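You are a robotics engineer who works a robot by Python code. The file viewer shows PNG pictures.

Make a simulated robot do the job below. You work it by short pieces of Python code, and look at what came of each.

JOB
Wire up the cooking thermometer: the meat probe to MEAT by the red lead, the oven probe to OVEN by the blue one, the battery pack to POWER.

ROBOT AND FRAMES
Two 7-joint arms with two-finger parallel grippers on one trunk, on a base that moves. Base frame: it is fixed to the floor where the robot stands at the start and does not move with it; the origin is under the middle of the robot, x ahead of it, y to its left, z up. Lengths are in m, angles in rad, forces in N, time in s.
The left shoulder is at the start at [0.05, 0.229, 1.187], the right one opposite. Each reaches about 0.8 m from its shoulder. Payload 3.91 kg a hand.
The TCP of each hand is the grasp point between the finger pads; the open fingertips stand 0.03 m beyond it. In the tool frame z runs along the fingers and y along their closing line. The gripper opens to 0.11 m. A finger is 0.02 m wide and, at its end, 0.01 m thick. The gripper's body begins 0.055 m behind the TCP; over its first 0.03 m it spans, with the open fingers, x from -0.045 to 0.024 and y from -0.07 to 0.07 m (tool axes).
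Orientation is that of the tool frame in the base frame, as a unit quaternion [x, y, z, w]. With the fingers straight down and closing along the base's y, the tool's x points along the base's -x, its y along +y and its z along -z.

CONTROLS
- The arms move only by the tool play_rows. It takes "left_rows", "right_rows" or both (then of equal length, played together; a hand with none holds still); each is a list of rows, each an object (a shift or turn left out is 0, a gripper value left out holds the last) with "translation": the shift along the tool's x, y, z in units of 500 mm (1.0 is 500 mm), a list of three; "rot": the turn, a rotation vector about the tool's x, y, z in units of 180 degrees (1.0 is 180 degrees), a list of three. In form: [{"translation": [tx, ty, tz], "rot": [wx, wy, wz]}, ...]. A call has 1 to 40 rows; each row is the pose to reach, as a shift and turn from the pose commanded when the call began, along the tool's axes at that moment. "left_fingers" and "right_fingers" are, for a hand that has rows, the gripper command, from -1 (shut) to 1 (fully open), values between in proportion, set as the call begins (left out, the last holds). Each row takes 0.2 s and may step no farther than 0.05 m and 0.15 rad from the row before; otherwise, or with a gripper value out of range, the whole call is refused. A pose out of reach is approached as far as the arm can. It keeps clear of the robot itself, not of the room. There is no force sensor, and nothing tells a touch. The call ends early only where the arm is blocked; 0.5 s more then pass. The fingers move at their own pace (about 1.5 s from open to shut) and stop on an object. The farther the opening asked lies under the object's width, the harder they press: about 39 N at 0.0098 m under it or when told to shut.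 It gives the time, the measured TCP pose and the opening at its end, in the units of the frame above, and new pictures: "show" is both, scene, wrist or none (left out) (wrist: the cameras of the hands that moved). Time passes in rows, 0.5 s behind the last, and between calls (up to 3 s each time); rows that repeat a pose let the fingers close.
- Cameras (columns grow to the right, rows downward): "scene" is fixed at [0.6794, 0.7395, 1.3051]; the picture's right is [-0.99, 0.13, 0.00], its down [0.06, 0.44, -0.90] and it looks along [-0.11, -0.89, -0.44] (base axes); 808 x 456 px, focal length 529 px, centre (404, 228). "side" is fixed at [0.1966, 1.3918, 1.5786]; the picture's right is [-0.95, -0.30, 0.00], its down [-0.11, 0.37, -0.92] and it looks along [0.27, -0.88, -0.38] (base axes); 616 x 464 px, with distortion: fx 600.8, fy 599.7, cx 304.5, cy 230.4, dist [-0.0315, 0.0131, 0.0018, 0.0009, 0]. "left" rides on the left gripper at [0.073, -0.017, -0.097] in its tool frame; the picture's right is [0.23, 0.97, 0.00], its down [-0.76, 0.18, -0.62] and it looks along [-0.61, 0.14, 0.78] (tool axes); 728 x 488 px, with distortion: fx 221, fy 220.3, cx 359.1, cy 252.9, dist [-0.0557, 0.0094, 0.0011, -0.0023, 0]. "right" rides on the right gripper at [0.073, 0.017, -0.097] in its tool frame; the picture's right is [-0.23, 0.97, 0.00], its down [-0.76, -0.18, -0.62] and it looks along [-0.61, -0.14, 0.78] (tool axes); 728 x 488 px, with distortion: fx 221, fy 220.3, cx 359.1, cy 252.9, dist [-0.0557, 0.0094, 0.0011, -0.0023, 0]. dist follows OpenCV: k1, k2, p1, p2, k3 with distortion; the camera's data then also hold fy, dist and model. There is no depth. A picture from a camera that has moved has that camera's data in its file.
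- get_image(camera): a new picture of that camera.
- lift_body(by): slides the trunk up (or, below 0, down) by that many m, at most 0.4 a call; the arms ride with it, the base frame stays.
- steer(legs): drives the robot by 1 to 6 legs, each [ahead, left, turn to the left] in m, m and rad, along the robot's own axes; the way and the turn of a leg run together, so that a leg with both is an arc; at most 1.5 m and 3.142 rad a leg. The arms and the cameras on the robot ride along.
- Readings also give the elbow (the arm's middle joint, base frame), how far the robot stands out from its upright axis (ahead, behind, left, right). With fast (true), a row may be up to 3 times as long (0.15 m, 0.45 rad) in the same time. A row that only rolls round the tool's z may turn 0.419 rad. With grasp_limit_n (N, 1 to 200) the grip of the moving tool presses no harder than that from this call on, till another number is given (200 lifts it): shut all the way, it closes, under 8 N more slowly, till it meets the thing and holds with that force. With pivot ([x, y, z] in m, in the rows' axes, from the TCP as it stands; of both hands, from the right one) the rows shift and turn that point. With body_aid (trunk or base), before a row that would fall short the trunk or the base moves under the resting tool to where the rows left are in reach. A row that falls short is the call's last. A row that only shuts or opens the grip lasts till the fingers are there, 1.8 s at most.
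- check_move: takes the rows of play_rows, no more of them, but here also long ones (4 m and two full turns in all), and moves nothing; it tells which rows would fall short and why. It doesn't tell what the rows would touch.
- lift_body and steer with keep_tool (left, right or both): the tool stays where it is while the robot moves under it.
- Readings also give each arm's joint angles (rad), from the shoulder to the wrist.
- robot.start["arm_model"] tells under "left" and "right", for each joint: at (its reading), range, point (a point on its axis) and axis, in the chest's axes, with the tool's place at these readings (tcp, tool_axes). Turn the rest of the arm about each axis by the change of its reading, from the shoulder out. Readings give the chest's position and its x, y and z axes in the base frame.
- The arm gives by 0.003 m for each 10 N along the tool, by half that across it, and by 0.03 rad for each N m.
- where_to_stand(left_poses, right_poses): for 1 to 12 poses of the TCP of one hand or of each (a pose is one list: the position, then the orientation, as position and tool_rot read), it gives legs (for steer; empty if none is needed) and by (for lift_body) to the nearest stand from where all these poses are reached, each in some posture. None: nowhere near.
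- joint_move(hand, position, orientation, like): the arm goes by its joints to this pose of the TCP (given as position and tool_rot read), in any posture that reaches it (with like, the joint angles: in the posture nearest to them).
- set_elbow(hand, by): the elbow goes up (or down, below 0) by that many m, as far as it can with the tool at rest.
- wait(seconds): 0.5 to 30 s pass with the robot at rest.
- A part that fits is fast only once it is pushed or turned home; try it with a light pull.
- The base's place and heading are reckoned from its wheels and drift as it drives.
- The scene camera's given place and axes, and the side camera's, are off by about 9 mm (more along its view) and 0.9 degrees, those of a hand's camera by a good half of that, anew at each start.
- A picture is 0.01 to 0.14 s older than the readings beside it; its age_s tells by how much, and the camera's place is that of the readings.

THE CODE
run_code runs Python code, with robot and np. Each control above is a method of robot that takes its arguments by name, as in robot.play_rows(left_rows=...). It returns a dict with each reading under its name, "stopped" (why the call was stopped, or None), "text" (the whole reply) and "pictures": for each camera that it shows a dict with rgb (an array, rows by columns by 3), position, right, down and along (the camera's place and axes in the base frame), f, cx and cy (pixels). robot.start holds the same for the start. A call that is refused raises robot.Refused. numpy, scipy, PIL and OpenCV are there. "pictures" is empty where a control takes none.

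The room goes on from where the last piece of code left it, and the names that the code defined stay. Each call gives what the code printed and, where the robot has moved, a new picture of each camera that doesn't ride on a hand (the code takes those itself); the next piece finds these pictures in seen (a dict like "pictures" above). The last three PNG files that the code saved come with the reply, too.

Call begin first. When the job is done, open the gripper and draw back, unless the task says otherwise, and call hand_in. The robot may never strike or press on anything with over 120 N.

Request:
begin()

```text
The code runs in /workdir/runs/start0.
time: 0.0
left_position: [0.3299, 0.122, 1.1557]
left_tool_rot: [0.0, 1.0, 0.0, -0.001]
left_finger_gap: 0.1099
left_joint angles: [1.923, 0.689, -1.386, 2.093, 2.021, -1.777, 1.477]
left_elbow: [0.282, 0.413, 1.2791]
right_position: [0.2608, -0.1229, 1.0704]
right_tool_rot: [0.0, 1.0, 0.001, 0.0]
right_finger_gap: 0.11
right_joint angles: [2.896, 0.244, -2.525, 2.442, -0.538, 0.703, -2.142]
right_elbow: [0.1407, -0.2931, 1.4775]
trunk travel left (down, up): [-0.407, 0.096]
robot x, y, heading: [-0.0016, 0.0051, 0.003]
stands out: [0.375, 0.295, 0.474, 0.362]
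chest position: [-0.0005, 0.0001, 1.1866]
chest axes: [[1.0, 0.0, 0.0], [0.0, 1.0, 0.0], [0.0, 0.0, 1.0]]
at 0 s; pictures: scene, side
```

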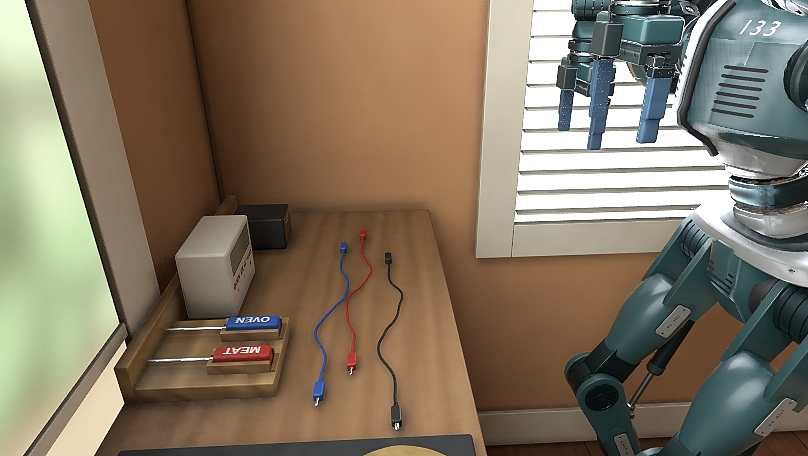

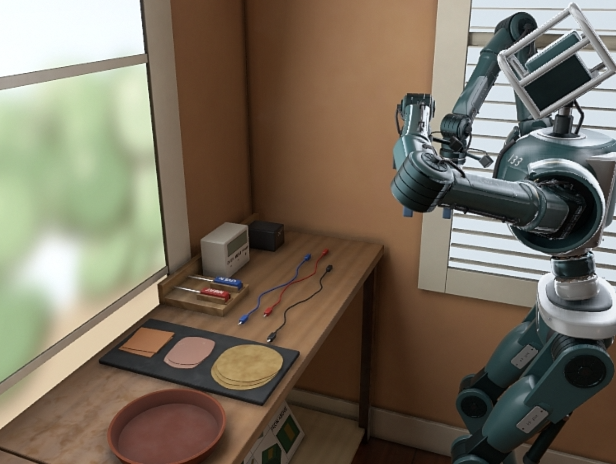

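```python
from PIL import Image
import json
print(robot.start.keys())
print(robot.start['arm_model'])
ims={}
for c in ['scene','side','left','right']:
    r=robot.get_image(camera=c)
    p=r['pictures'][c]; ims[c]=p
    print(c,{k:v for k,v in p.items() if k!='rgb'})
Image.fromarray(ims['scene']['rgb']).crop((100,170,500,456)).resize((1600,1144),Image.LANCZOS).save('a.png')
Image.fromarray(ims['left']['rgb']).save('l.png')
Image.fromarray(ims['right']['rgb']).save('r.png')
```

```text
dict_keys(['stopped', 'text', 'time', 'left_position', 'left_tool_rot', 'left_finger_gap', 'left_joint angles', 'left_elbow', 'right_position', 'right_tool_rot', 'right_finger_gap', 'right_joint angles', 'right_elbow', 'trunk travel left (down, up)', 'robot x, y, heading', 'stands out', 'chest position', 'chest axes', 'pictures', 'arm_model'])
{'left': {'at': [1.92318, 0.68906, -1.38509, 2.09195, 2.02074, -1.77657, 1.47602], 'range': [[-1.15192, 2.96706], [-0.40143, 2.56563], [-2.56563, 2.56563], [0.03491, 2.51327], [-2.86234, 2.86234], [-2.00713, 2.00713], [-3.00197, 3.00197]], 'point': [[0.05, 0.1646, 0.0], [0.05, 0.229, 0.0], [0.1174, 0.2881, 0.0248], [0.285, 0.4109, 0.0904], [0.3117, 0.3208, 0.1185], [0.3306, 0.1221, 0.1603], [0.3305, 0.122, 0.1053]], 'axis': [[0.0, -1.0, 0.0], [-0.3451, 0.0, 0.9386], [-0.7245, -0.6358, -0.2664], [0.4494, -0.1426, -0.8819], [-0.0926, 0.9744, -0.2047], [-0.9955, -0.0944, 0.0011], [0.0011, 0.0005, 1.0]], 'slides': [False, False, False, False, False, False, False], 'tcp': [0.3304, 0.122, -0.0297], 'tool_axes': [[-1.0, 0.0002, 0.0011], [0.0002, 1.0, -0.0005], [-0.0011, -0.0005, -1.0]]}, 'right': {'at': [2.89637, 0.244, -2.52549, 2.44206, -0.53686, 0.70407, -2.14134], 'range': [[-1.15192, 2.96706], [-0.40143, 2.56563], [-2.56563, 2.56563], [0.03491, 2.51327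], [-2.86234, 2.86234], [-2.00713, 2.00713], [-3.00197, 3.00197]], 'point': [[0.05, -0.1646, 0.0], [0.05, -0.229, 0.0], [0.0719, -0.2515, 0.0875], [0.1395, -0.2927, 0.2906], [0.1889, -0.2348, 0.2287], [0.2606, -0.1234, 0.0735], [0.2607, -0.1233, 0.0185]], 'axis': [[0.0, -1.0, 0.0], [0.9701, 0.0, -0.2428], [0.2356, -0.2416, 0.9413], [-0.5127, 0.7919, 0.3316], [0.3512, 0.5459, -0.7607], [-0.8413, 0.5406, -0.0005], [0.0017, 0.0017, -1.0]], 'slides': [False, False, False, False, False, False, False], 'tcp': [0.2609, -0.1231, -0.1165], 'tool_axes': [[-1.0, 0.0006, -0.0017], [0.0006, 1.0, 0.0017], [0.0017, 0.0017, -1.0]]}}
scene {'position': array([0.6794, 0.7395, 1.3051]), 'right': array([-0.9921,  0.1257,  0.    ]), 'down': array([ 0.0553,  0.436 , -0.8983]), 'along': array([-0.1129, -0.8911, -0.4395]), 'f': 528.6, 'cx': 404.0, 'cy': 228.0, 'age_s': 0.072}
side {'position': array([0.1966, 1.3918, 1.5786]), 'right': array([-0.9548, -0.2972,  0.    ]), 'down': array([-0.1139,  0.3659, -0.9236]), 'along': array([ 0.2745, -0.8819, -0.3833]), 'f': 600.8, 'cx': 304.5, 'cy': 230.4, 'fy': 599.7, 'dist': array([-0.0315,  0.0131,  0.0018,  0.0009,  0.    ]), 'model': 'radial', 'age_s': 0.055}
left {'position': array([0.2585, 0.1052, 1.2523]), 'right': array([-0.2259,  0.9742, -0.0015]), 'down': array([0.7621, 0.1778, 0.6226]), 'along': array([ 0.6068,  0.1395, -0.7826]), 'f': 221.0, 'cx': 359.1, 'cy': 252.9, 'fy': 220.3, 'dist': array([-0.0557,  0.0094,  0.0011, -0.0023,  0.    ]), 'model': 'radial', 'age_s': 0.032}
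right {'position': array([ 0.1875, -0.1064,  1.1677]), 'right': array([0.2273, 0.9738, 0.0018]), 'down': array([ 0.7602, -0.1786,  0.6248]), 'along': array([ 0.6087, -0.1405, -0.7808]), 'f': 221.0, 'cx': 359.1, 'cy': 252.9, 'fy': 220.3, 'dist': array([-0.0557,  0.0094,  0.0011, -0.0023,  0.    ]), 'model': 'radial', 'age_s': 0.044}
at 0 s; pictures: a.png, l.png, r.png
```

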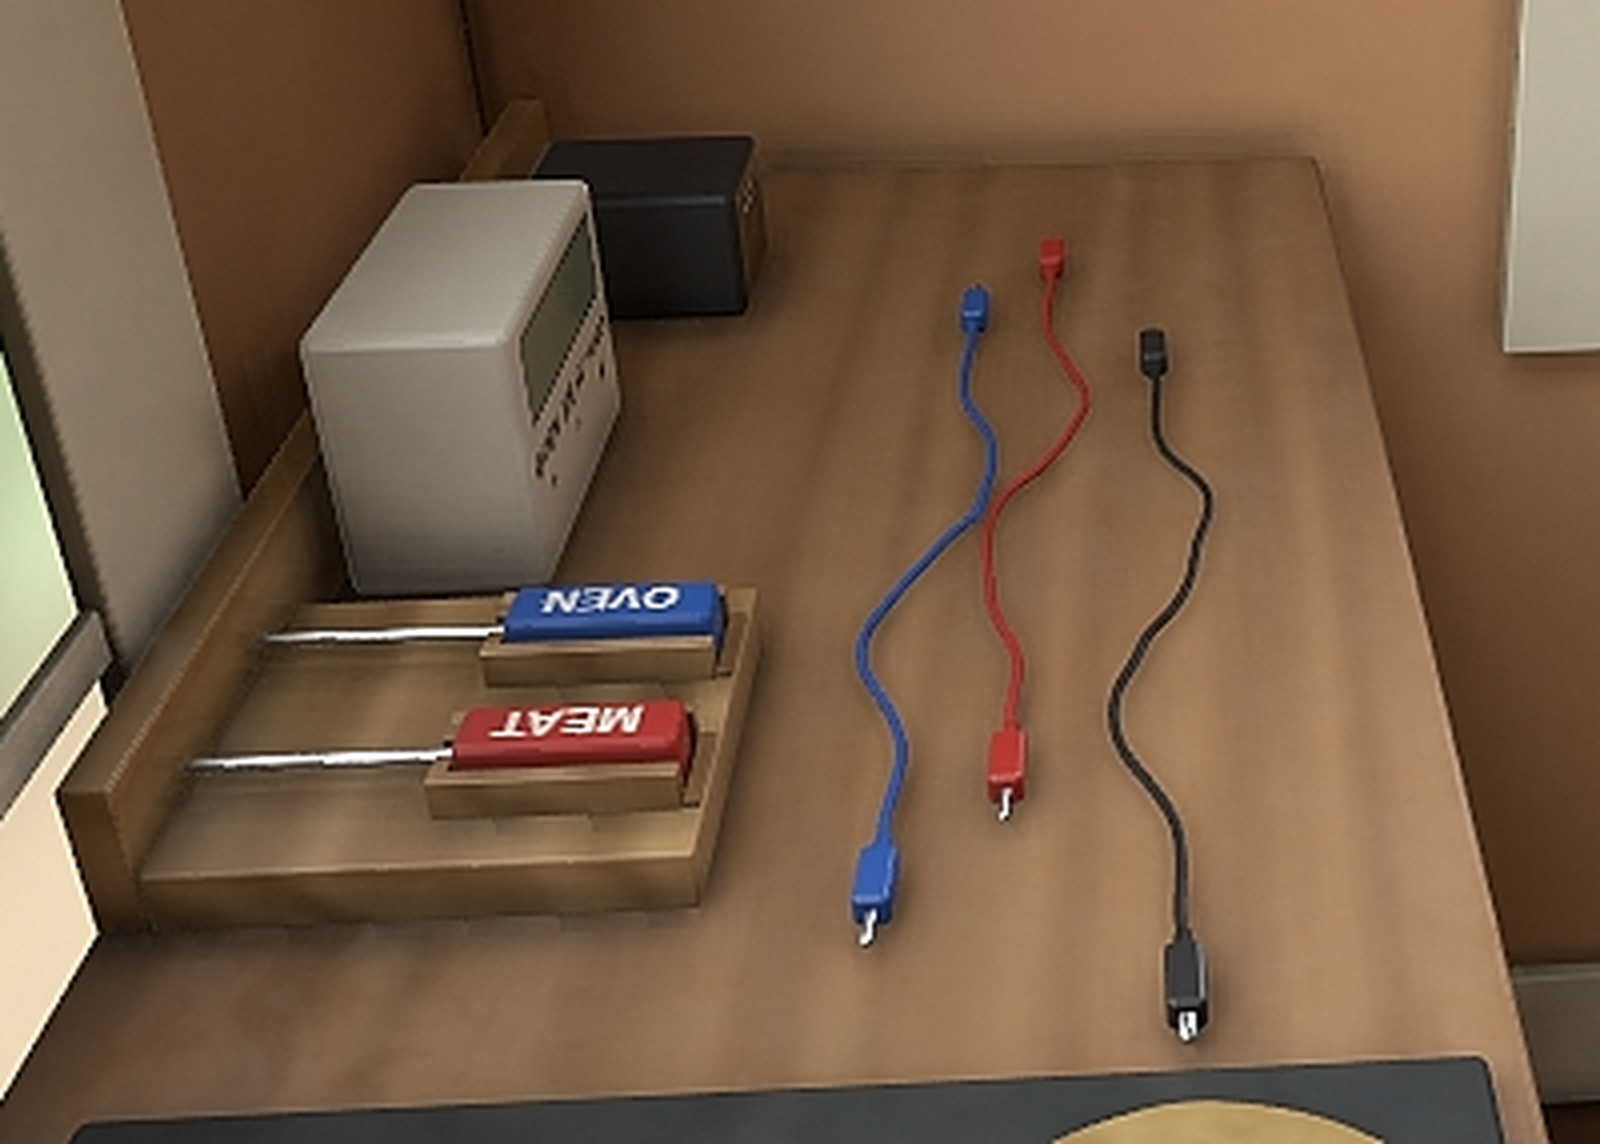

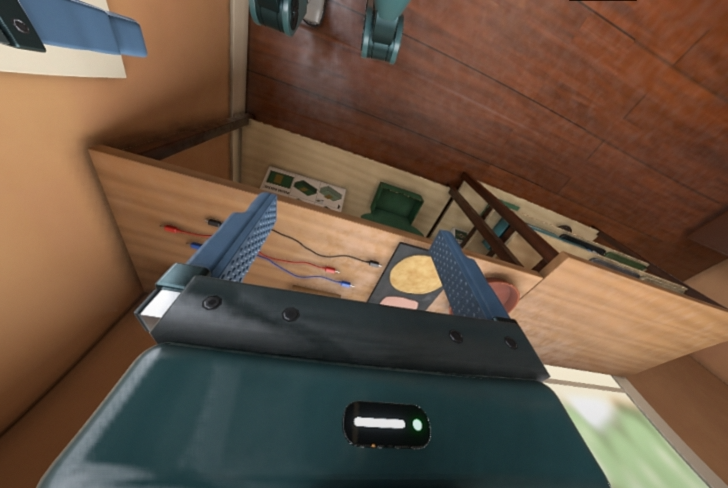

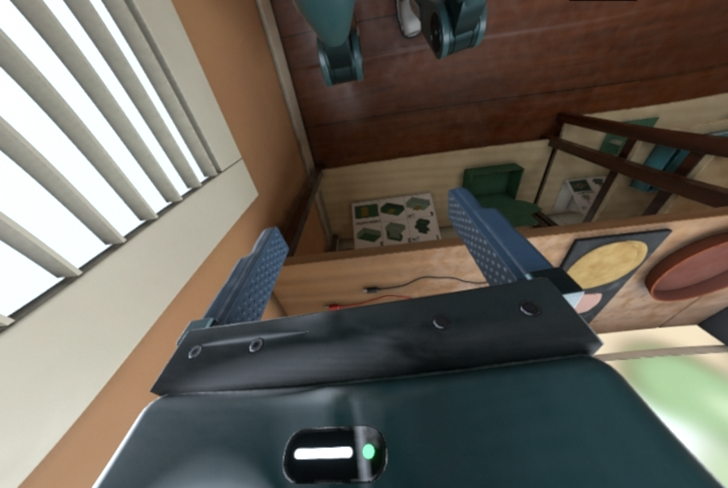

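```python
import cv2
from scipy.spatial.transform import Rotation as Rot, Slerp
np.set_printoptions(precision=4,suppress=True,linewidth=150)
def Kd(p):
    K=np.array([[p['f'],0,p['cx']],[0,p.get('fy',p['f']),p['cy']],[0,0,1.]])
    return K,np.array(p.get('dist',np.zeros(5)),float)
def Rc(p): return np.array([p['right'],p['down'],p['along']],float).T
def ray(p,uv):
    K,d=Kd(p)
    x=cv2.undistortPointsIter(np.array(uv,float).reshape(1,1,2),K,d,None,None,(3,100,1e-9)).ravel()
    v=Rc(p)@np.array([x[0],x[1],1]); return np.array(p['position'],float),v/np.linalg.norm(v)
def proj(p,X):
    K,d=Kd(p); X=np.array(X,float).reshape(-1,3)
    Y=(X-p['position'])@Rc(p)
    return cv2.projectPoints(Y,np.zeros(3),np.zeros(3),K,d)[0].reshape(-1,2)
def tri(obs):
    A=np.zeros((3,3));b=np.zeros(3)
    for p,uv in obs:
        o,v=ray(p,uv);M=np.eye(3)-np.outer(v,v);A+=M;b+=M@o
    X=np.linalg.solve(A,b)
    return X,[np.round(proj(p,X)[0]-uv,1) for p,uv in obs]
def onpl(p,uv,val,ax=2):
    o,v=ray(p,uv);return o+v*(val-o[ax])/v[ax]
S,D=ims['scene'],ims['side']
for n,a,b in [('blue',(319,392),(243,319)),('red',(352,361),(268,310)),('blk',(396,415),(272,337)),('blue2',(344,247),(307,257)),('red2',(363,234),(325,252)),('blk2',(388,258),(329,268)),('corner',(429,209),(384,245)),('boxtop',(226,257),(225,243)),('meat',(244,354),(215,293)),('oven',(253,322),(228,282))]:
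    print(n,tri([(S,a),(D,b)]))
Image.fromarray(D['rgb']).crop((130,200,400,380)).resize((1620,1080),Image.LANCZOS).save('a.png')
```

```text
blue (array([0.7246, 0.2036, 0.8064]), [array([-0.8,  1.7]), array([ 0.6, -0.7])])
red (array([0.6789, 0.151 , 0.8101]), [array([-0.3,  1. ]), array([ 0.3, -0.4])])
blk (array([0.6291, 0.2545, 0.8041]), [array([-0.9,  2.4]), array([ 0.8, -1. ])])
blue2 (array([ 0.6816, -0.1948,  0.8059]), [array([-0.1,  1.7]), array([ 0.3, -1. ])])
red2 (array([ 0.6406, -0.2515,  0.8037]), [array([-0. ,  1.7]), array([ 0.2, -1.1])])
blk2 (array([ 0.5987, -0.1443,  0.8037]), [array([-0.1,  1.5]), array([ 0.3, -0.9])])
corner (array([ 0.4784, -0.3786,  0.7955]), [array([0.1, 1.7]), array([ 0.2, -1.1])])
boxtop (array([ 0.8625, -0.0032,  0.9058]), [array([-0. ,  0.1]), array([0., 0.])])
meat (array([0.8241, 0.1498, 0.8355]), [array([-0.8,  1.6]), array([ 0.6, -0.6])])
oven (array([0.8232, 0.0697, 0.829 ]), [array([-0.8,  2.1]), array([ 0.7, -1. ])])
at 0 s; pictures: a.png
```

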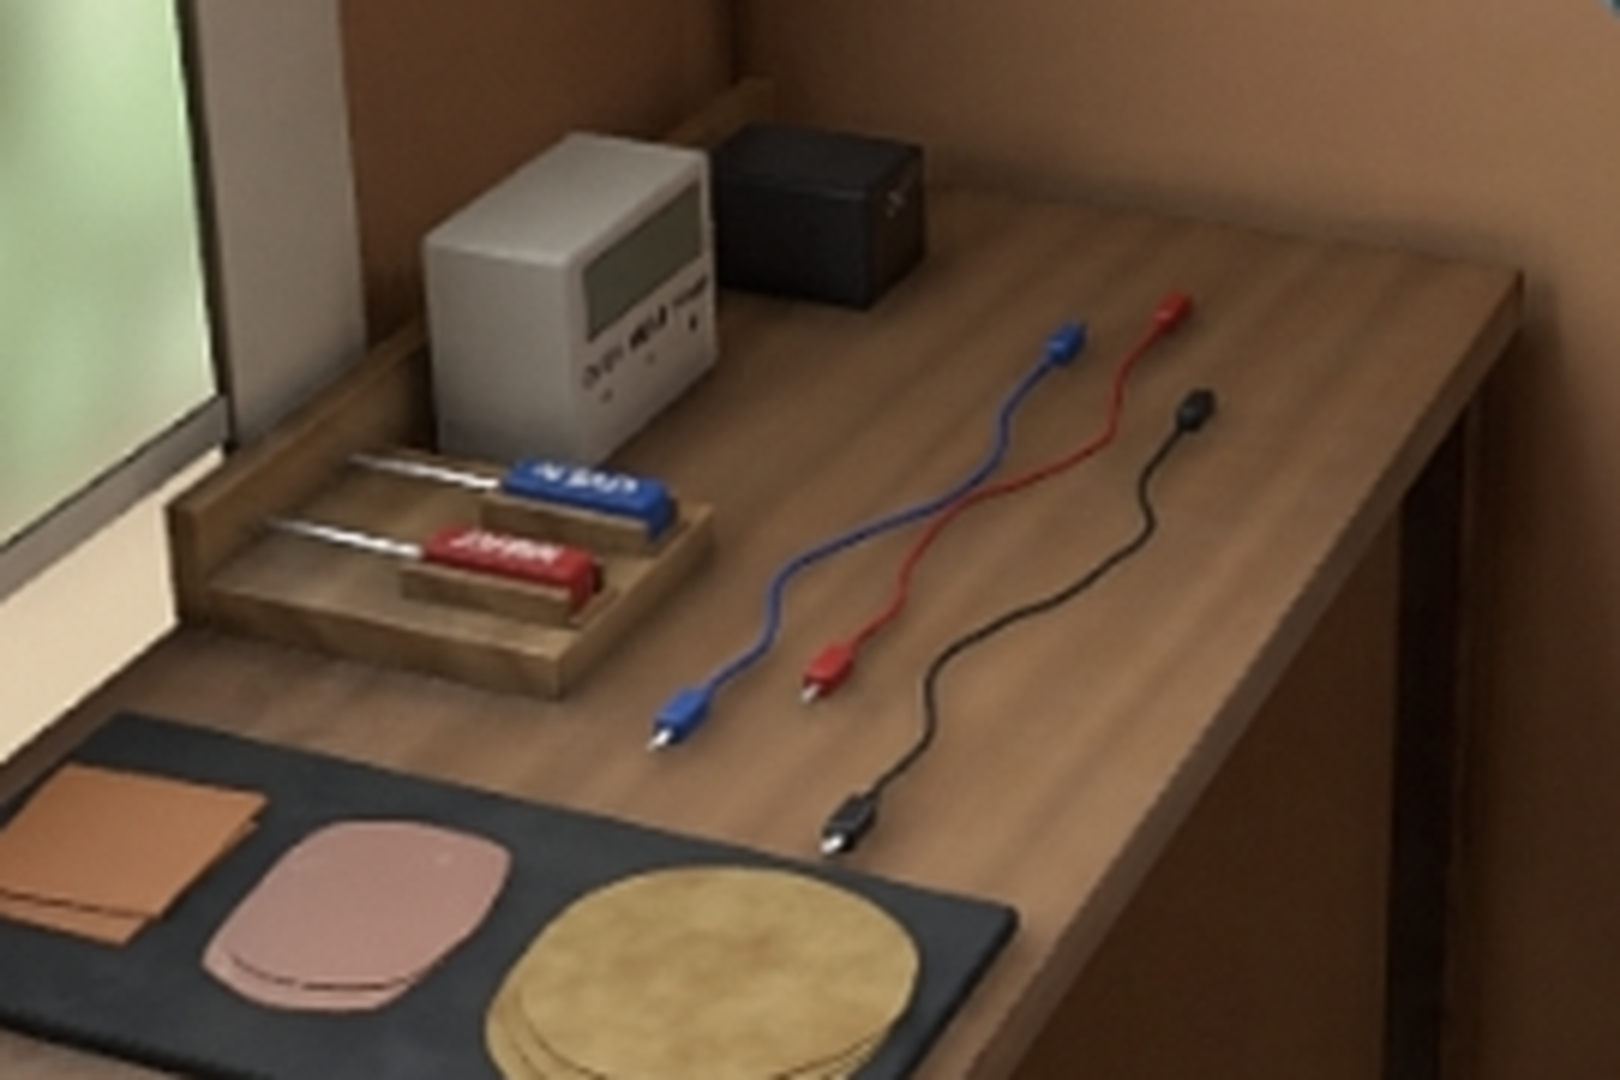

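```python
for n,uv in [('edge far',(429,209)),('edge near',(483,450)),('edge mid',(455,325)),('tray fl',(275,396)),('tray bl',(137,402)),('therm fl',(238,317)),('therm fr',(255,272)),('therm bl',(188,318)),('bat fl',(286,248)),('bat fr',(291,232)),('mat',(471,436))]:
    print(n,onpl(S,uv,0.797))
L=ims['left'];R=ims['right']
print('knee',tri([(S,(600,393)),(D,(474,406))]))
def Rtool(yaw=0,tilt=0,roll=0):
    # yaw: heading of the "forward" (= -tool x when down); tilt: fingers swing forward
    R0=np.array([[-1,0,0],[0,1,0],[0,0,-1.]])
    return Rot.from_euler('z',yaw).as_matrix()@Rot.from_euler('x',roll).as_matrix()@Rot.from_euler('y',-tilt).as_matrix()@R0
def pose(p,R): return list(map(float,p))+list(map(float,Rot.from_matrix(R).as_quat()))
print(Rtool(0,0.5))
for t in [0,0.3,0.5]:
  print(t,robot.where_to_stand(left_poses=[pose([0.79,0.0,0.87],Rtool(-0.1,t)),pose([0.75,0.16,0.85],Rtool(-0.1,t)),pose([0.72,0.2,0.83],Rtool(1.47,t)),pose([0.63,0.25,0.83],Rtool(1.47,t))],right_poses=[pose([0.77,-0.2,0.85],Rtool(-0.1,t)),pose([0.79,0.0,0.87],Rtool(-0.1,t)),pose([0.64,-0.25,0.83],Rtool(-1.67,t))])['text'])
```

```text
edge far [ 0.4775 -0.3845  0.797 ]
edge near [0.5314 0.3108 0.797 ]
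edge mid [0.5125 0.0678 0.797 ]
tray fl [0.7823 0.1906 0.797 ]
tray bl [0.9603 0.179  0.797 ]
therm fl [0.8583 0.0023 0.797 ]
therm fr [ 0.8487 -0.1401  0.797 ]
therm bl [ 0.9383 -0.0051  0.797 ]
bat fl [ 0.7981 -0.2291  0.797 ]
bat fr [ 0.7928 -0.3018  0.797 ]
mat [0.5404 0.2887 0.797 ]
knee (array([ 0.145 , -0.0766,  0.4672]), [array([-0.5,  3. ]), array([ 1., -2.])])
[[-0.8776  0.      0.4794]
 [ 0.      1.      0.    ]
 [-0.4794  0.     -0.8776]]
0 legs: None
by: None
0.3 legs: [[0.225, 0.075, 0.0]]
by: -0.1
0.5 legs: [[0.225, 0.075, 0.0]]
by: -0.1
at 0 s; pictures: scene, side
```

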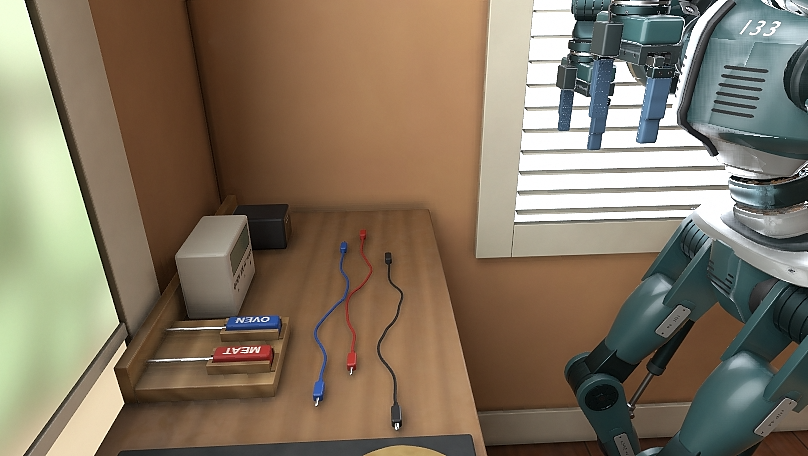

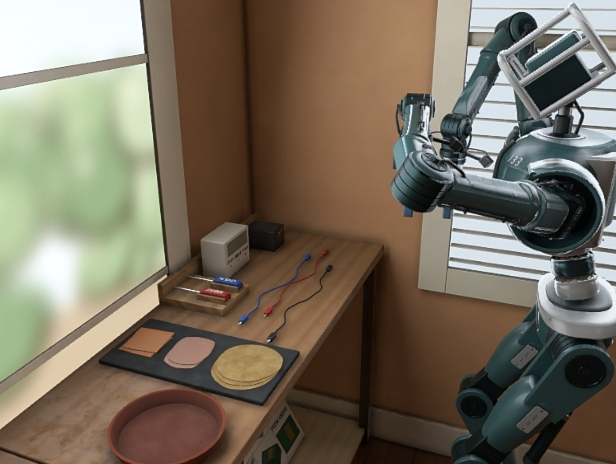

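```python
for n,a,b in [('win corner',(476,257),(418,288)),('win inner',(513,223),(448,266)),('room corner low',(220,197),(253,213))]:
    print(n,tri([(S,a),(D,b)]))
# floor / skirting from the hand cameras
for uv in [(245,20),(243,110)]: print('L floor',onpl(L,uv,0))
for uv in [(268,5),(320,165)]: print('R floor',onpl(R,uv,0))
print(tri([(R,(258,194)),(S,(476,257)),(D,(418,288))]))
print(tri([(L,(126,77)),(R,(258,194))]))
print(tri([(L,(89,149)),(S,(429,209)),(D,(384,245))]))
for uv in [(381,55),(275,30),(312,22)]: print('L',onpl(L,uv,0.45),onpl(L,uv,0.0))
Image.fromarray(L['rgb']).crop((0,0,728,330)).resize((1820,825),Image.LANCZOS).save('l.png')
Image.fromarray(R['rgb']).crop((0,0,728,330)).resize((1820,825),Image.LANCZOS).save('r.png')
```

```text
win corner (array([ 0.3584, -0.3739,  0.6602]), [array([-0.1,  1.7]), array([ 0.3, -1.2])])
win inner (array([ 0.2713, -0.3754,  0.7498]), [array([0., 1.]), array([ 0.1, -0.7])])
room corner low (array([ 0.9673, -0.4665,  0.817 ]), [array([0.1, 1. ]), array([ 0. , -0.6])])
L floor [ 0.1472 -0.3966  0.    ]
L floor [ 0.484  -0.4256  0.    ]
R floor [-0.1235 -0.3732  0.    ]
R floor [ 0.483 -0.38   0.   ]
(array([ 0.3541, -0.4033,  0.6445]), [array([1.3, 1. ]), array([-1.7,  1.3]), array([ 2.4, -0.8])])
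(array([ 0.3511, -0.4037,  0.6491]), [array([ 0.4, -0.7]), array([-0.1,  0.7])])
(array([ 0.4777, -0.4113,  0.7831]), [array([3.4, 0.3]), array([-2.1,  0.8]), array([ 2. , -1.5])])
L [0.1795 0.1493 0.45  ] [0.1352 0.174  0.    ]
L [ 0.191  -0.1391  0.45  ] [ 0.1532 -0.2761  0.    ]
L [ 0.1543 -0.0447  0.45  ] [ 0.0959 -0.1288  0.    ]
at 0 s; pictures: l.png, r.png
```

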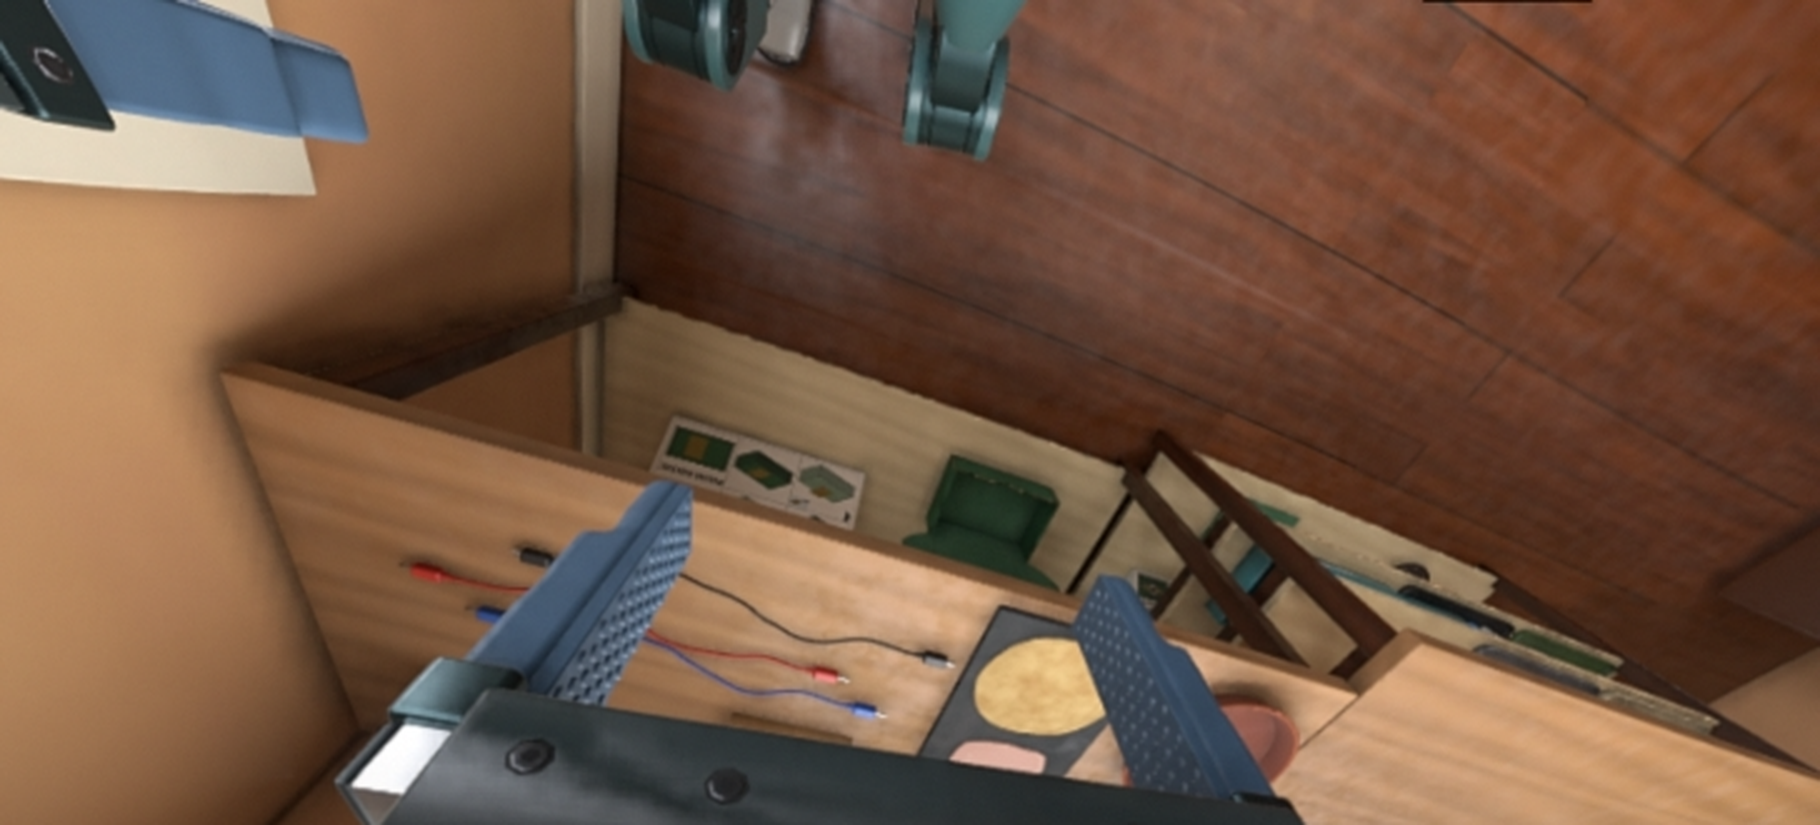

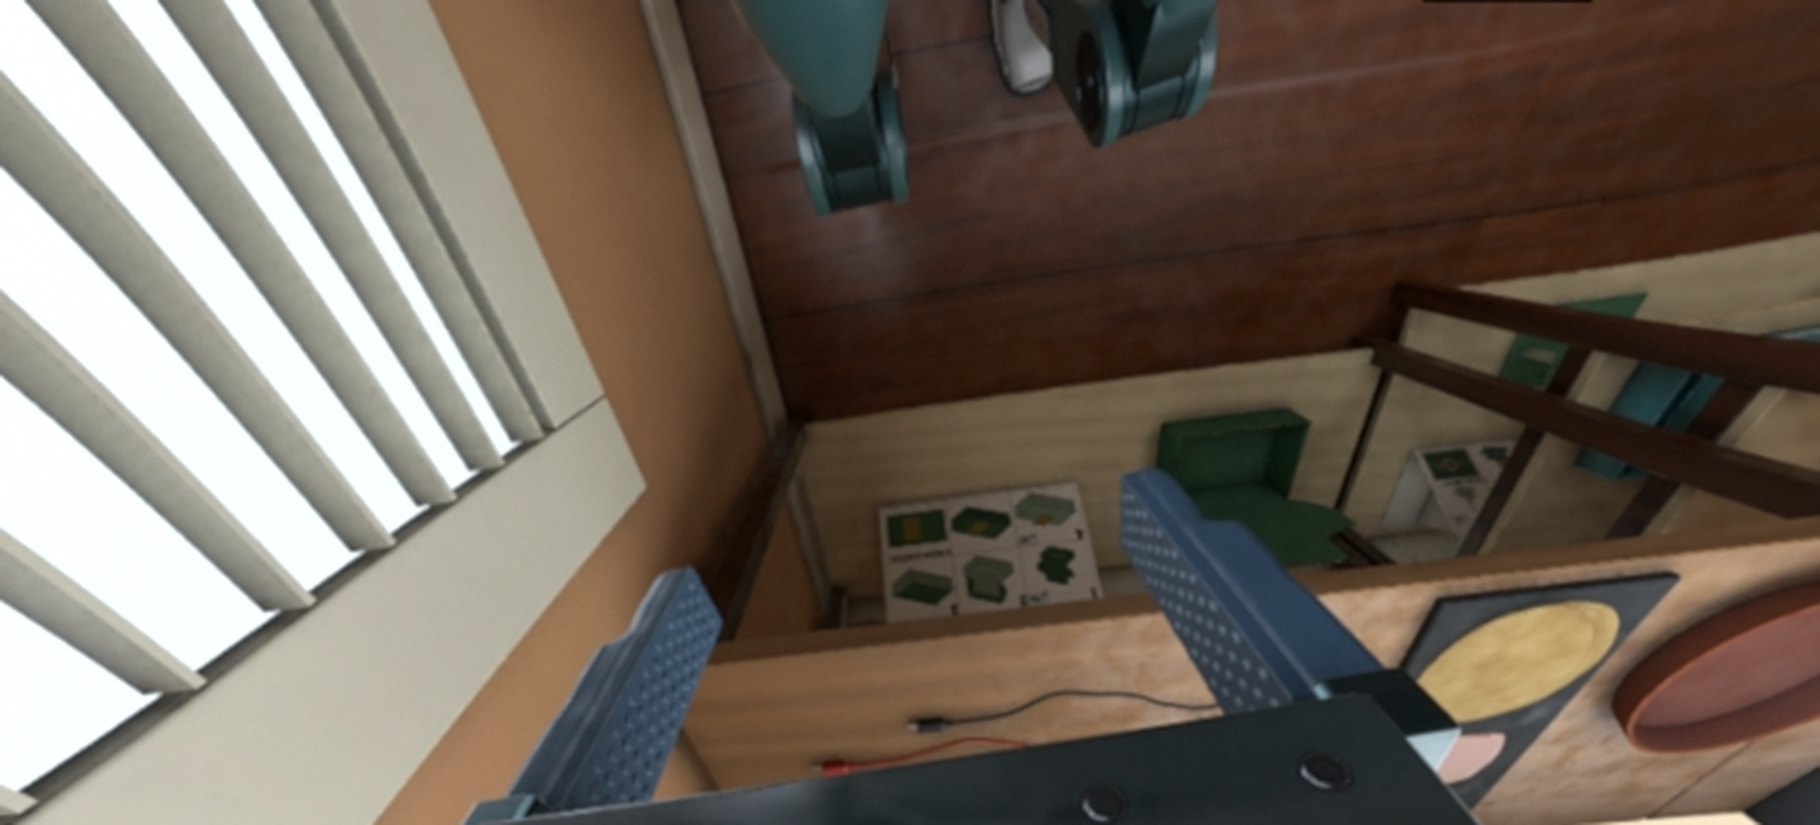

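```python
r=robot.steer(legs=[[0,0.10,0],[0.26,0,0]])
print(r['text'])
```

```text
time: 7.3
left_position: [0.5712, 0.2221, 1.1576]
left_tool_rot: [0.001, 1.0, 0.0, -0.001]
left_finger_gap: 0.1099
left_joint angles: [1.923, 0.689, -1.386, 2.093, 2.021, -1.777, 1.477]
left_elbow: [0.5268, 0.5118, 1.279]
right_position: [0.5018, -0.0224, 1.0707]
right_tool_rot: [0.0, 1.0, 0.001, 0.0]
right_finger_gap: 0.11
right_joint angles: [2.897, 0.244, -2.525, 2.442, -0.538, 0.703, -2.142]
right_elbow: [0.3779, -0.1942, 1.4772]
trunk travel left (down, up): [-0.407, 0.096]
robot x, y, heading: [0.2394, 0.0992, -0.005]
stands out: [0.375, 0.295, 0.474, 0.362]
chest position: [0.2411, 0.1003, 1.187]
chest axes: [[1.0, -0.0018, 0.0], [0.0018, 1.0, 0.0], [0.0, 0.0, 1.0]]
stopped in leg 2: the robot was blocked (the scanner: something stands in the base's way); the commanded pose is now the measured one
at 7 s; pictures: scene, side
```

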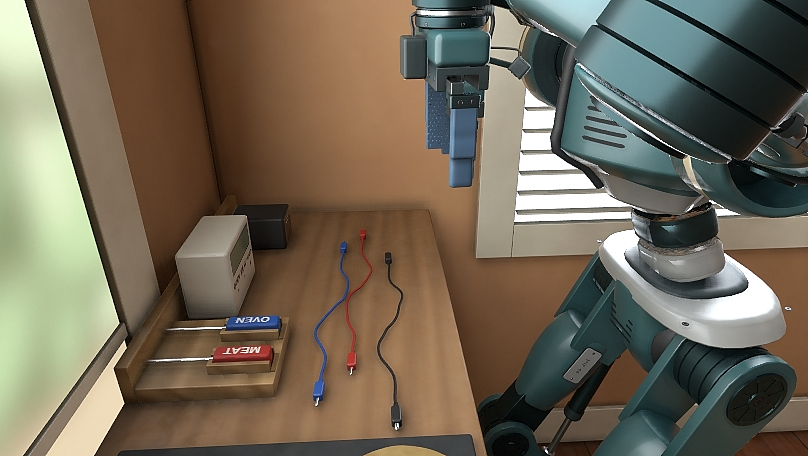

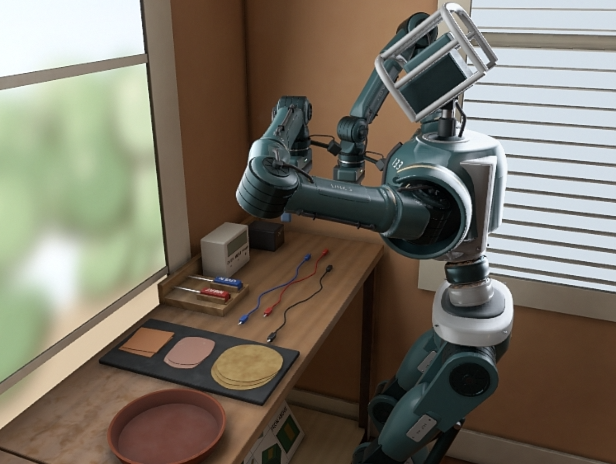

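```python
last=r
cmd={}
def meas(r,h): return np.array(r[h+'_position'],float),Rot.from_quat(r[h+'_tool_rot']).as_matrix()
for h in ['left','right']: cmd[h]=meas(r,h)
print(repr(r['left_position']),repr(r['left_joint angles']),repr(r['left_tool_rot']))
def mkrows(h,ways,step=0.03,astep=0.12,n=None):
    p0,R0=cmd[h]; rows=[]; pp,Rp=p0,R0; poses=[]
    for p,R in ways:
        p=np.array(p,float); rv=Rot.from_matrix(Rp.T@R).as_rotvec()
        k=n or max(1,int(np.ceil(max(np.linalg.norm(p-pp)/step,np.linalg.norm(rv)/astep)-1e-6)))
        for i in range(1,k+1):
            poses.append((pp+(p-pp)*i/k,Rp@Rot.from_rotvec(rv*i/k).as_matrix()))
        pp,Rp=p,R
    return poses
def torows(h,poses):
    p0,R0=cmd[h]
    return [{'translation':(R0.T@(p-p0)/0.5).tolist(),'rot':(Rot.from_matrix(R0.T@R).as_rotvec()/np.pi).tolist()} for p,R in poses]
def chk(h,ways):
    poses=mkrows(h,ways,0.05,0.15)[:40]
    return robot.check_move(**{h+'_rows':torows(h,poses)})['text']
def go(h,ways,step=0.03,astep=0.12,fing=None,hold=0,quiet=False,**kw):
    global last
    poses=mkrows(h,ways,step,astep); poses+= [poses[-1]]*hold
    while poses:
        ch,poses=poses[:40],poses[40:]
        a={h+'_rows':torows(h,ch)}
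        if fing is not None: a[h+'_fingers']=fing
        r=robot.play_rows(**a,**kw); last=r
        if r['stopped']:
            print('STOPPED',r['stopped']); 
            cmd[h]=meas(r,h); break
        cmd[h]=ch[-1]
    p,R=meas(r,h)
    if not quiet: print(h,'t',r['time'],'p',p,'err mm',np.round((p-cmd[h][0])*1e3,1),'rot',np.round(Rot.from_matrix(R@cmd[h][1].T).as_rotvec(),3),'gap',r[h+'_finger_gap'],'elb',r[h+'_elbow'],'q',r[h+'_joint angles'],'chest z',r['chest position'][2])
    extra=[l for l in r['text'].split('\n') if ':' not in l[:32] or 'short' in l]
    if extra: print(extra)
    return r
shots=[]
def snap(c,tag=''):
    r=robot.get_image(camera=c); p=r['pictures'][c]
    p['cam']=c;p['tag']=tag;p['id']=len(shots)
    if c in cmd: p['cmd']=(cmd[c][0].copy(),cmd[c][1].copy()); p['meas']=meas(last,c); p['q']=last[c+'_joint angles']
    p['cmds']={h:(cmd[h][0].copy(),cmd[h][1].copy()) for h in cmd}
    shots.append(p); return p
def save(p,name,box=None,z=2,rot=False,grid=0):
    im=Image.fromarray(p['rgb'])
    if box is None: box=(0,0)+im.size
    im=im.crop(box); im=im.resize((int(im.size[0]*z),int(im.size[1]*z)),Image.BICUBIC)
    if grid:
        from PIL import ImageDraw
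        d=ImageDraw.Draw(im)
        for u in range(-(-box[0]//grid)*grid,box[2],grid):
            x=(u-box[0]+.5)*z; d.line([(x,0),(x,8)],fill=(255,255,0)); d.text((x+2,8),str(u),fill=(255,255,0))
        for v in range(-(-box[1]//grid)*grid,box[3],grid):
            y=(v-box[1]+.5)*z; d.line([(0,y),(8,y)],fill=(255,255,0)); d.text((10,y-5),str(v),fill=(255,255,0))
    if rot: im=im.rotate(180)
    im.save(name); return im
TY=-0.075
print(chk('right',[([0.72,-0.07,0.95],Rtool(TY,0.5))]))
print(chk('right',[([0.72,-0.07,0.95],Rtool(TY,0.5)),([0.80,-0.07,0.87],Rtool(TY,0.4))]))
print(chk('left',[([0.70,0.15,0.95],Rtool(TY,0.5)),([0.76,0.15,0.85],Rtool(TY,0.4))]))
```

```text
[0.5712, 0.2221, 1.1576] [1.923, 0.689, -1.386, 2.093, 2.021, -1.777, 1.477] [0.001, 1.0, 0.0, -0.001]
every row is in reach
every row is in reach
every row is in reach
at 7 s; pictures: scene, side
```

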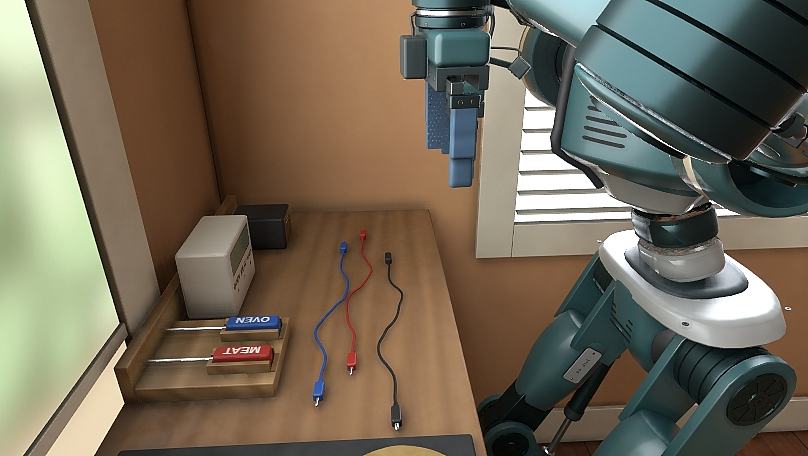

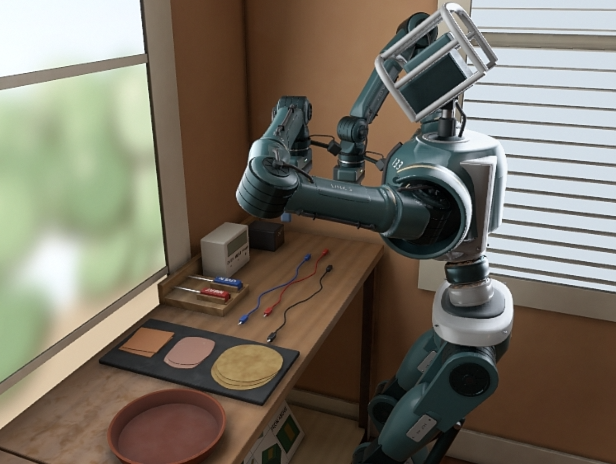

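```python
go('right',[([0.62,-0.07,1.02],Rtool(TY,0.3))])
p=snap('right');save(p,'a.png')
go('right',[([0.74,-0.07,0.92],Rtool(TY,0.4))])
p=snap('right');save(p,'b.png')
print(last['text'])
```

```text
right t 8.9 p [ 0.6186 -0.073   1.0196] err mm [-1.4 -3.  -0.4] rot [ 0.001 -0.001  0.   ] gap 0.11 elb [0.4635, -0.2719, 1.401] q [2.512, 0.513, -2.562, 2.321, -1.525, 0.777, -1.567] chest z 1.186
["right joints allow a turn about the tool's z of: [4.538, -1.396]"]
right t 10.6 p [ 0.7394 -0.0721  0.9196] err mm [-0.6 -2.1 -0.4] rot [-0.005 -0.001 -0.003] gap 0.11 elb [0.5465, -0.3015, 1.2356] q [1.824, 0.634, -2.19, 1.881, -1.967, 0.986, -1.66] chest z 1.1846
["right joints allow a turn about the tool's z of: [5.585, -1.396]"]
time: 10.6
left_position: [0.5712, 0.2221, 1.1579]
left_tool_rot: [0.001, 1.0, 0.0, -0.001]
left_finger_gap: 0.1099
left_joint angles: [1.929, 0.688, -1.382, 2.087, 2.026, -1.782, 1.475]
left_elbow: [0.5259, 0.5089, 1.2744]
right_position: [0.7394, -0.0721, 0.9196]
right_tool_rot: [0.038, 0.979, -0.01, 0.199]
right_finger_gap: 0.11
right_joint angles: [1.824, 0.634, -2.19, 1.881, -1.967, 0.986, -1.66]
right_elbow: [0.5465, -0.3015, 1.2356]
right joints allow a turn about the tool's z of: [5.585, -1.396]
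trunk travel left (down, up): [-0.407, 0.096]
robot x, y, heading: [0.2394, 0.0992, -0.005]
stands out: [0.525, 0.295, 0.474, 0.47]
chest position: [0.2406, 0.1001, 1.1846]
chest axes: [[1.0, -0.0019, 0.0001], [0.0019, 1.0, -0.0001], [-0.0001, 0.0001, 1.0]]
at 11 s; pictures: scene, side, a.png, b.png
```

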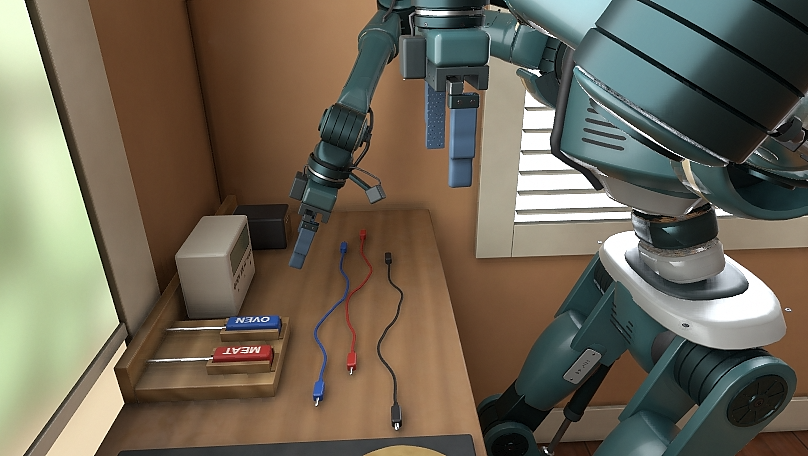

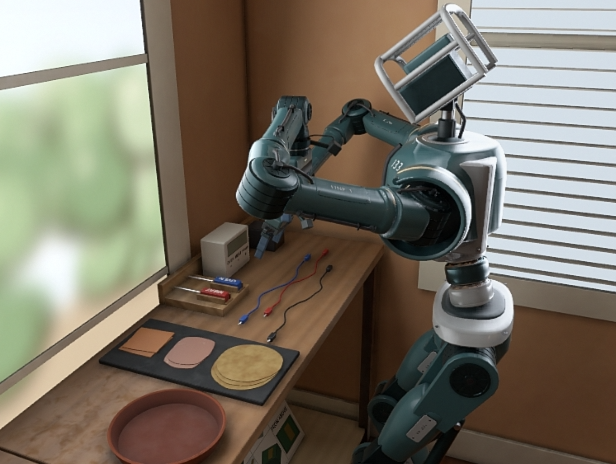

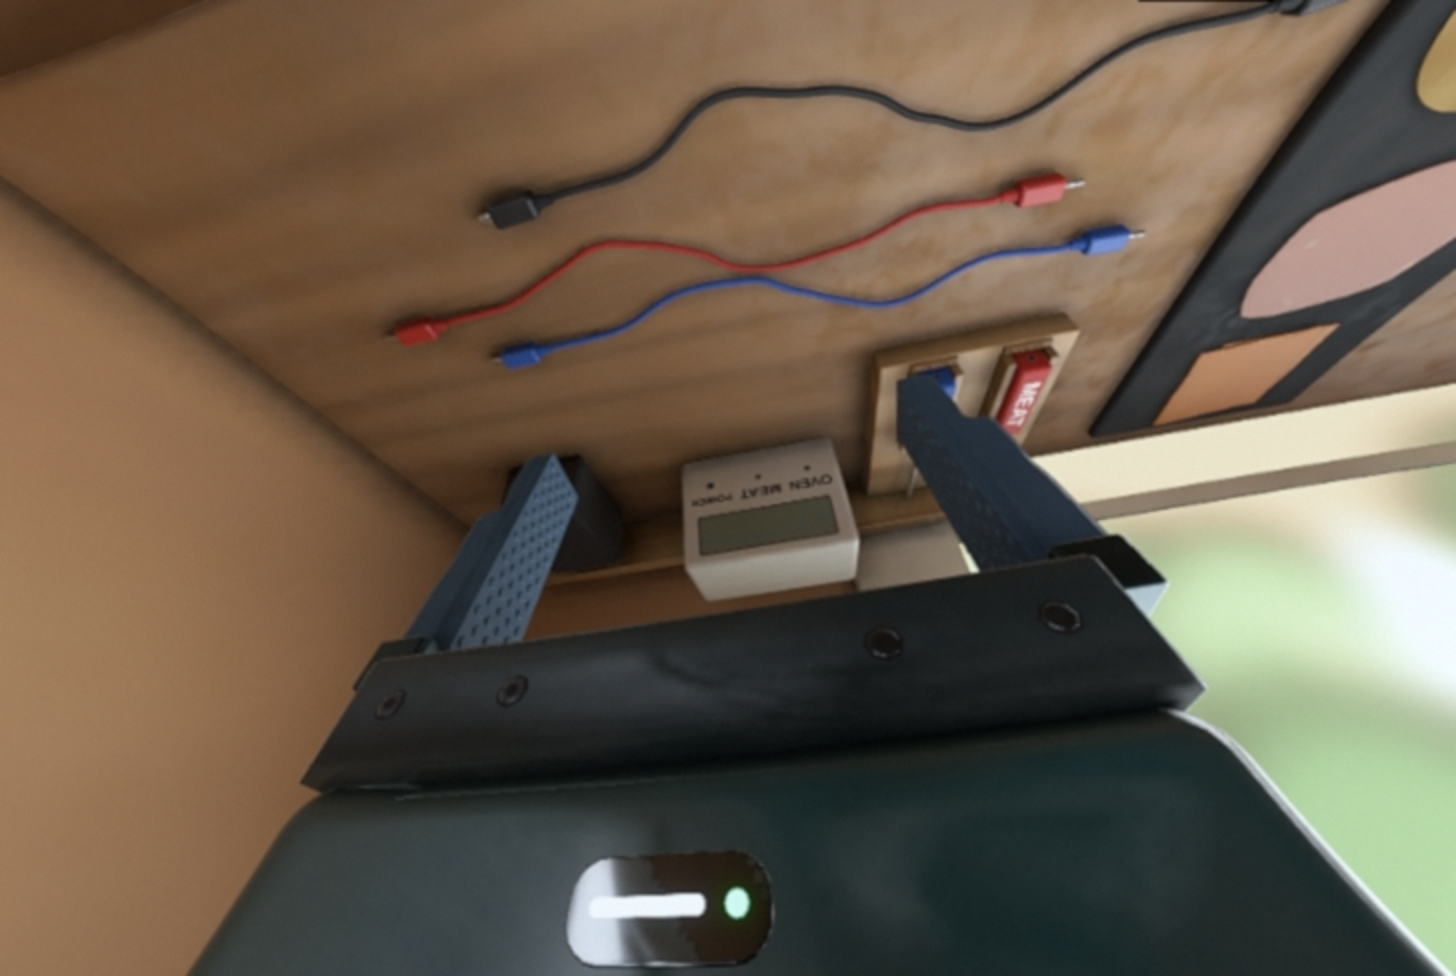

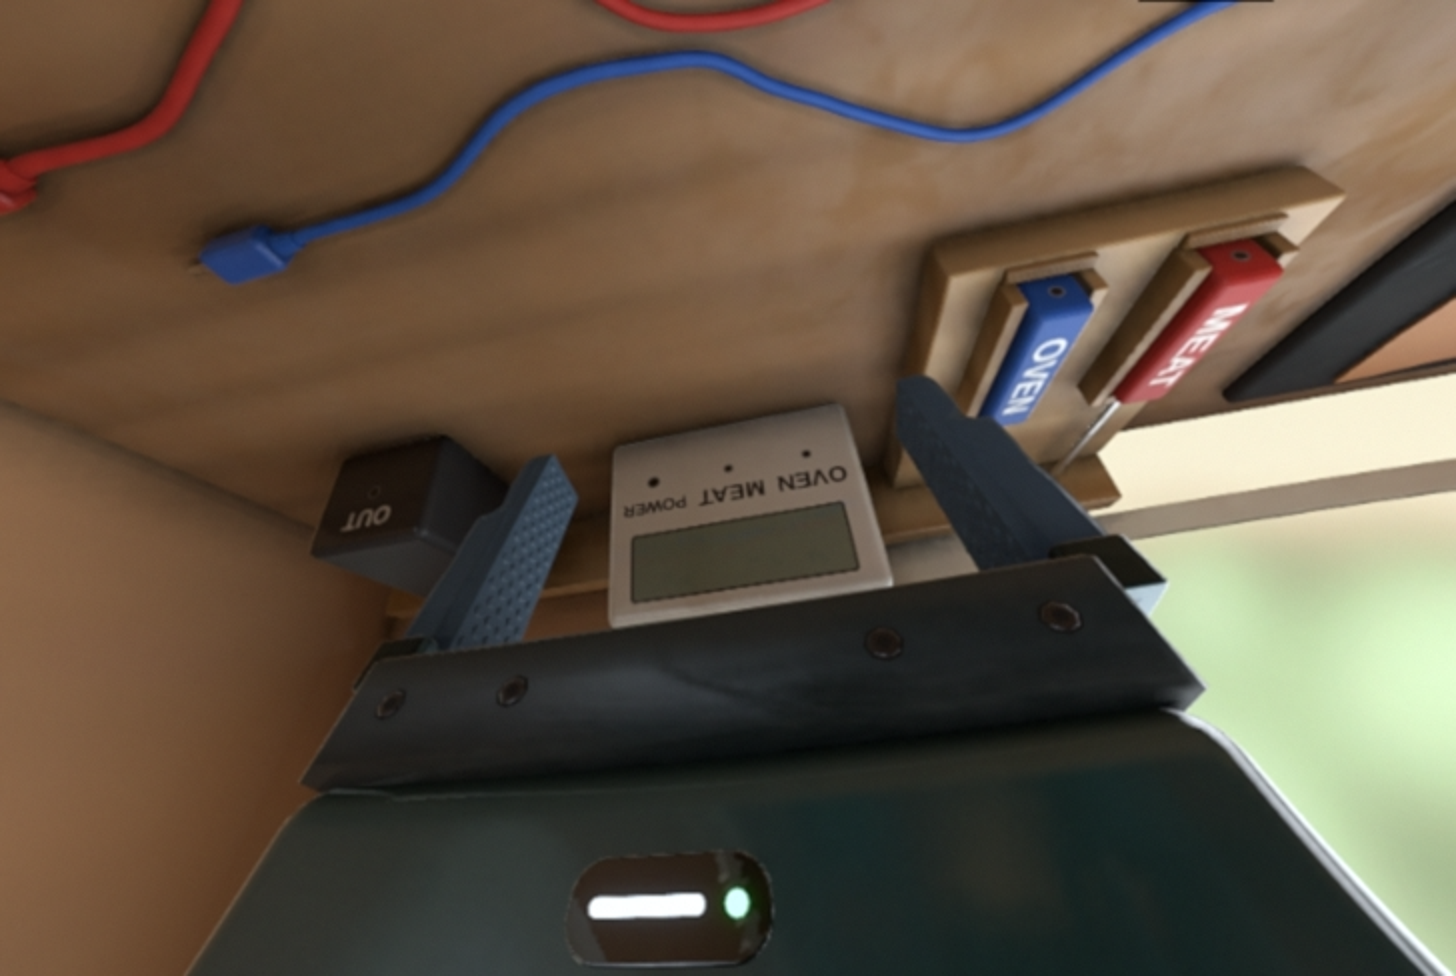

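```python
from scipy.optimize import least_squares
AM=robot.start['arm_model']
def fk(h,q,chest):
    m=AM[h]; R=np.eye(3); t=np.zeros(3); pts=[]
    for i in range(7):
        a=np.array(m['axis'][i]);a=a/np.linalg.norm(a);c=np.array(m['point'][i])
        pts.append(R@c+t)
        Ri=Rot.from_rotvec(a*(q[i]-m['at'][i])).as_matrix()
        t=R@(c-Ri@c)+t; R=R@Ri
    T=np.array(m['tool_axes']).T
    return R@np.array(m['tcp'])+t+chest,R@T,np.array(pts)+chest
ch=np.array(last['chest position'])
print(fk('right',last['right_joint angles'],ch))
def iks(h,p,R,chest,n=30,seed=0):
    rg=np.array(AM[h]['range']);rs=np.random.RandomState(seed);out=[]
    def f(q):
        a,b,_=fk(h,q,chest);return np.r_[a-p,0.2*Rot.from_matrix(b@R.T).as_rotvec()]
    for k in range(n):
        s=least_squares(f,rs.uniform(rg[:,0]+.1,rg[:,1]-.1),bounds=(rg[:,0]+.03,rg[:,1]-.03),max_nfev=40)
        if s.cost<1e-7: out.append((s.x,fk(h,s.x,chest)[2][3]))
    return out
p=shots[-1];p0=shots[-2]
for n,a,b in [('OVEN',(806,454),(807,468)),('MEAT',(728,468),(758,477)),('POWER',(654,482),(710,486)),('pM',(1241,255),(1033,358)),('blueR',(245,255),(520,356))]:
    print(n,tri([(p,np.array(a)/2-.25),(p0,np.array(b)/2-.25)]))
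```

```text
(array([ 0.7409, -0.071 ,  0.9203]), array([[-0.9176,  0.0738,  0.3906],
       [ 0.0666,  0.9973, -0.032 ],
       [-0.3918, -0.0033, -0.92  ]]), array([[ 0.2906, -0.0645,  1.1846],
       [ 0.2906, -0.1289,  1.1846],
       [ 0.3631, -0.184 ,  1.2034],
       [ 0.5446, -0.2995,  1.2384],
       [ 0.5964, -0.2294,  1.1933],
       [ 0.6668, -0.0649,  1.0951],
       [ 0.6883, -0.0667,  1.0445]]))
OVEN (array([ 0.8545, -0.0452,  0.8346]), [array([ 0.2, -0.1]), array([-0.2,  0. ])])
MEAT (array([ 0.8496, -0.0913,  0.8352]), [array([0.2, 0.1]), array([-0.1, -0.1])])
POWER (array([ 0.849 , -0.1385,  0.8329]), [array([0., 0.]), array([-0., -0.])])
pM (array([0.7858, 0.1377, 0.8345]), [array([0. , 0.2]), array([-0. , -0.1])])
blueR (array([ 0.6759, -0.229 ,  0.8076]), [array([0. , 0.3]), array([ 0. , -0.2])])
at 11 s; pictures: none, as the robot has not moved
```

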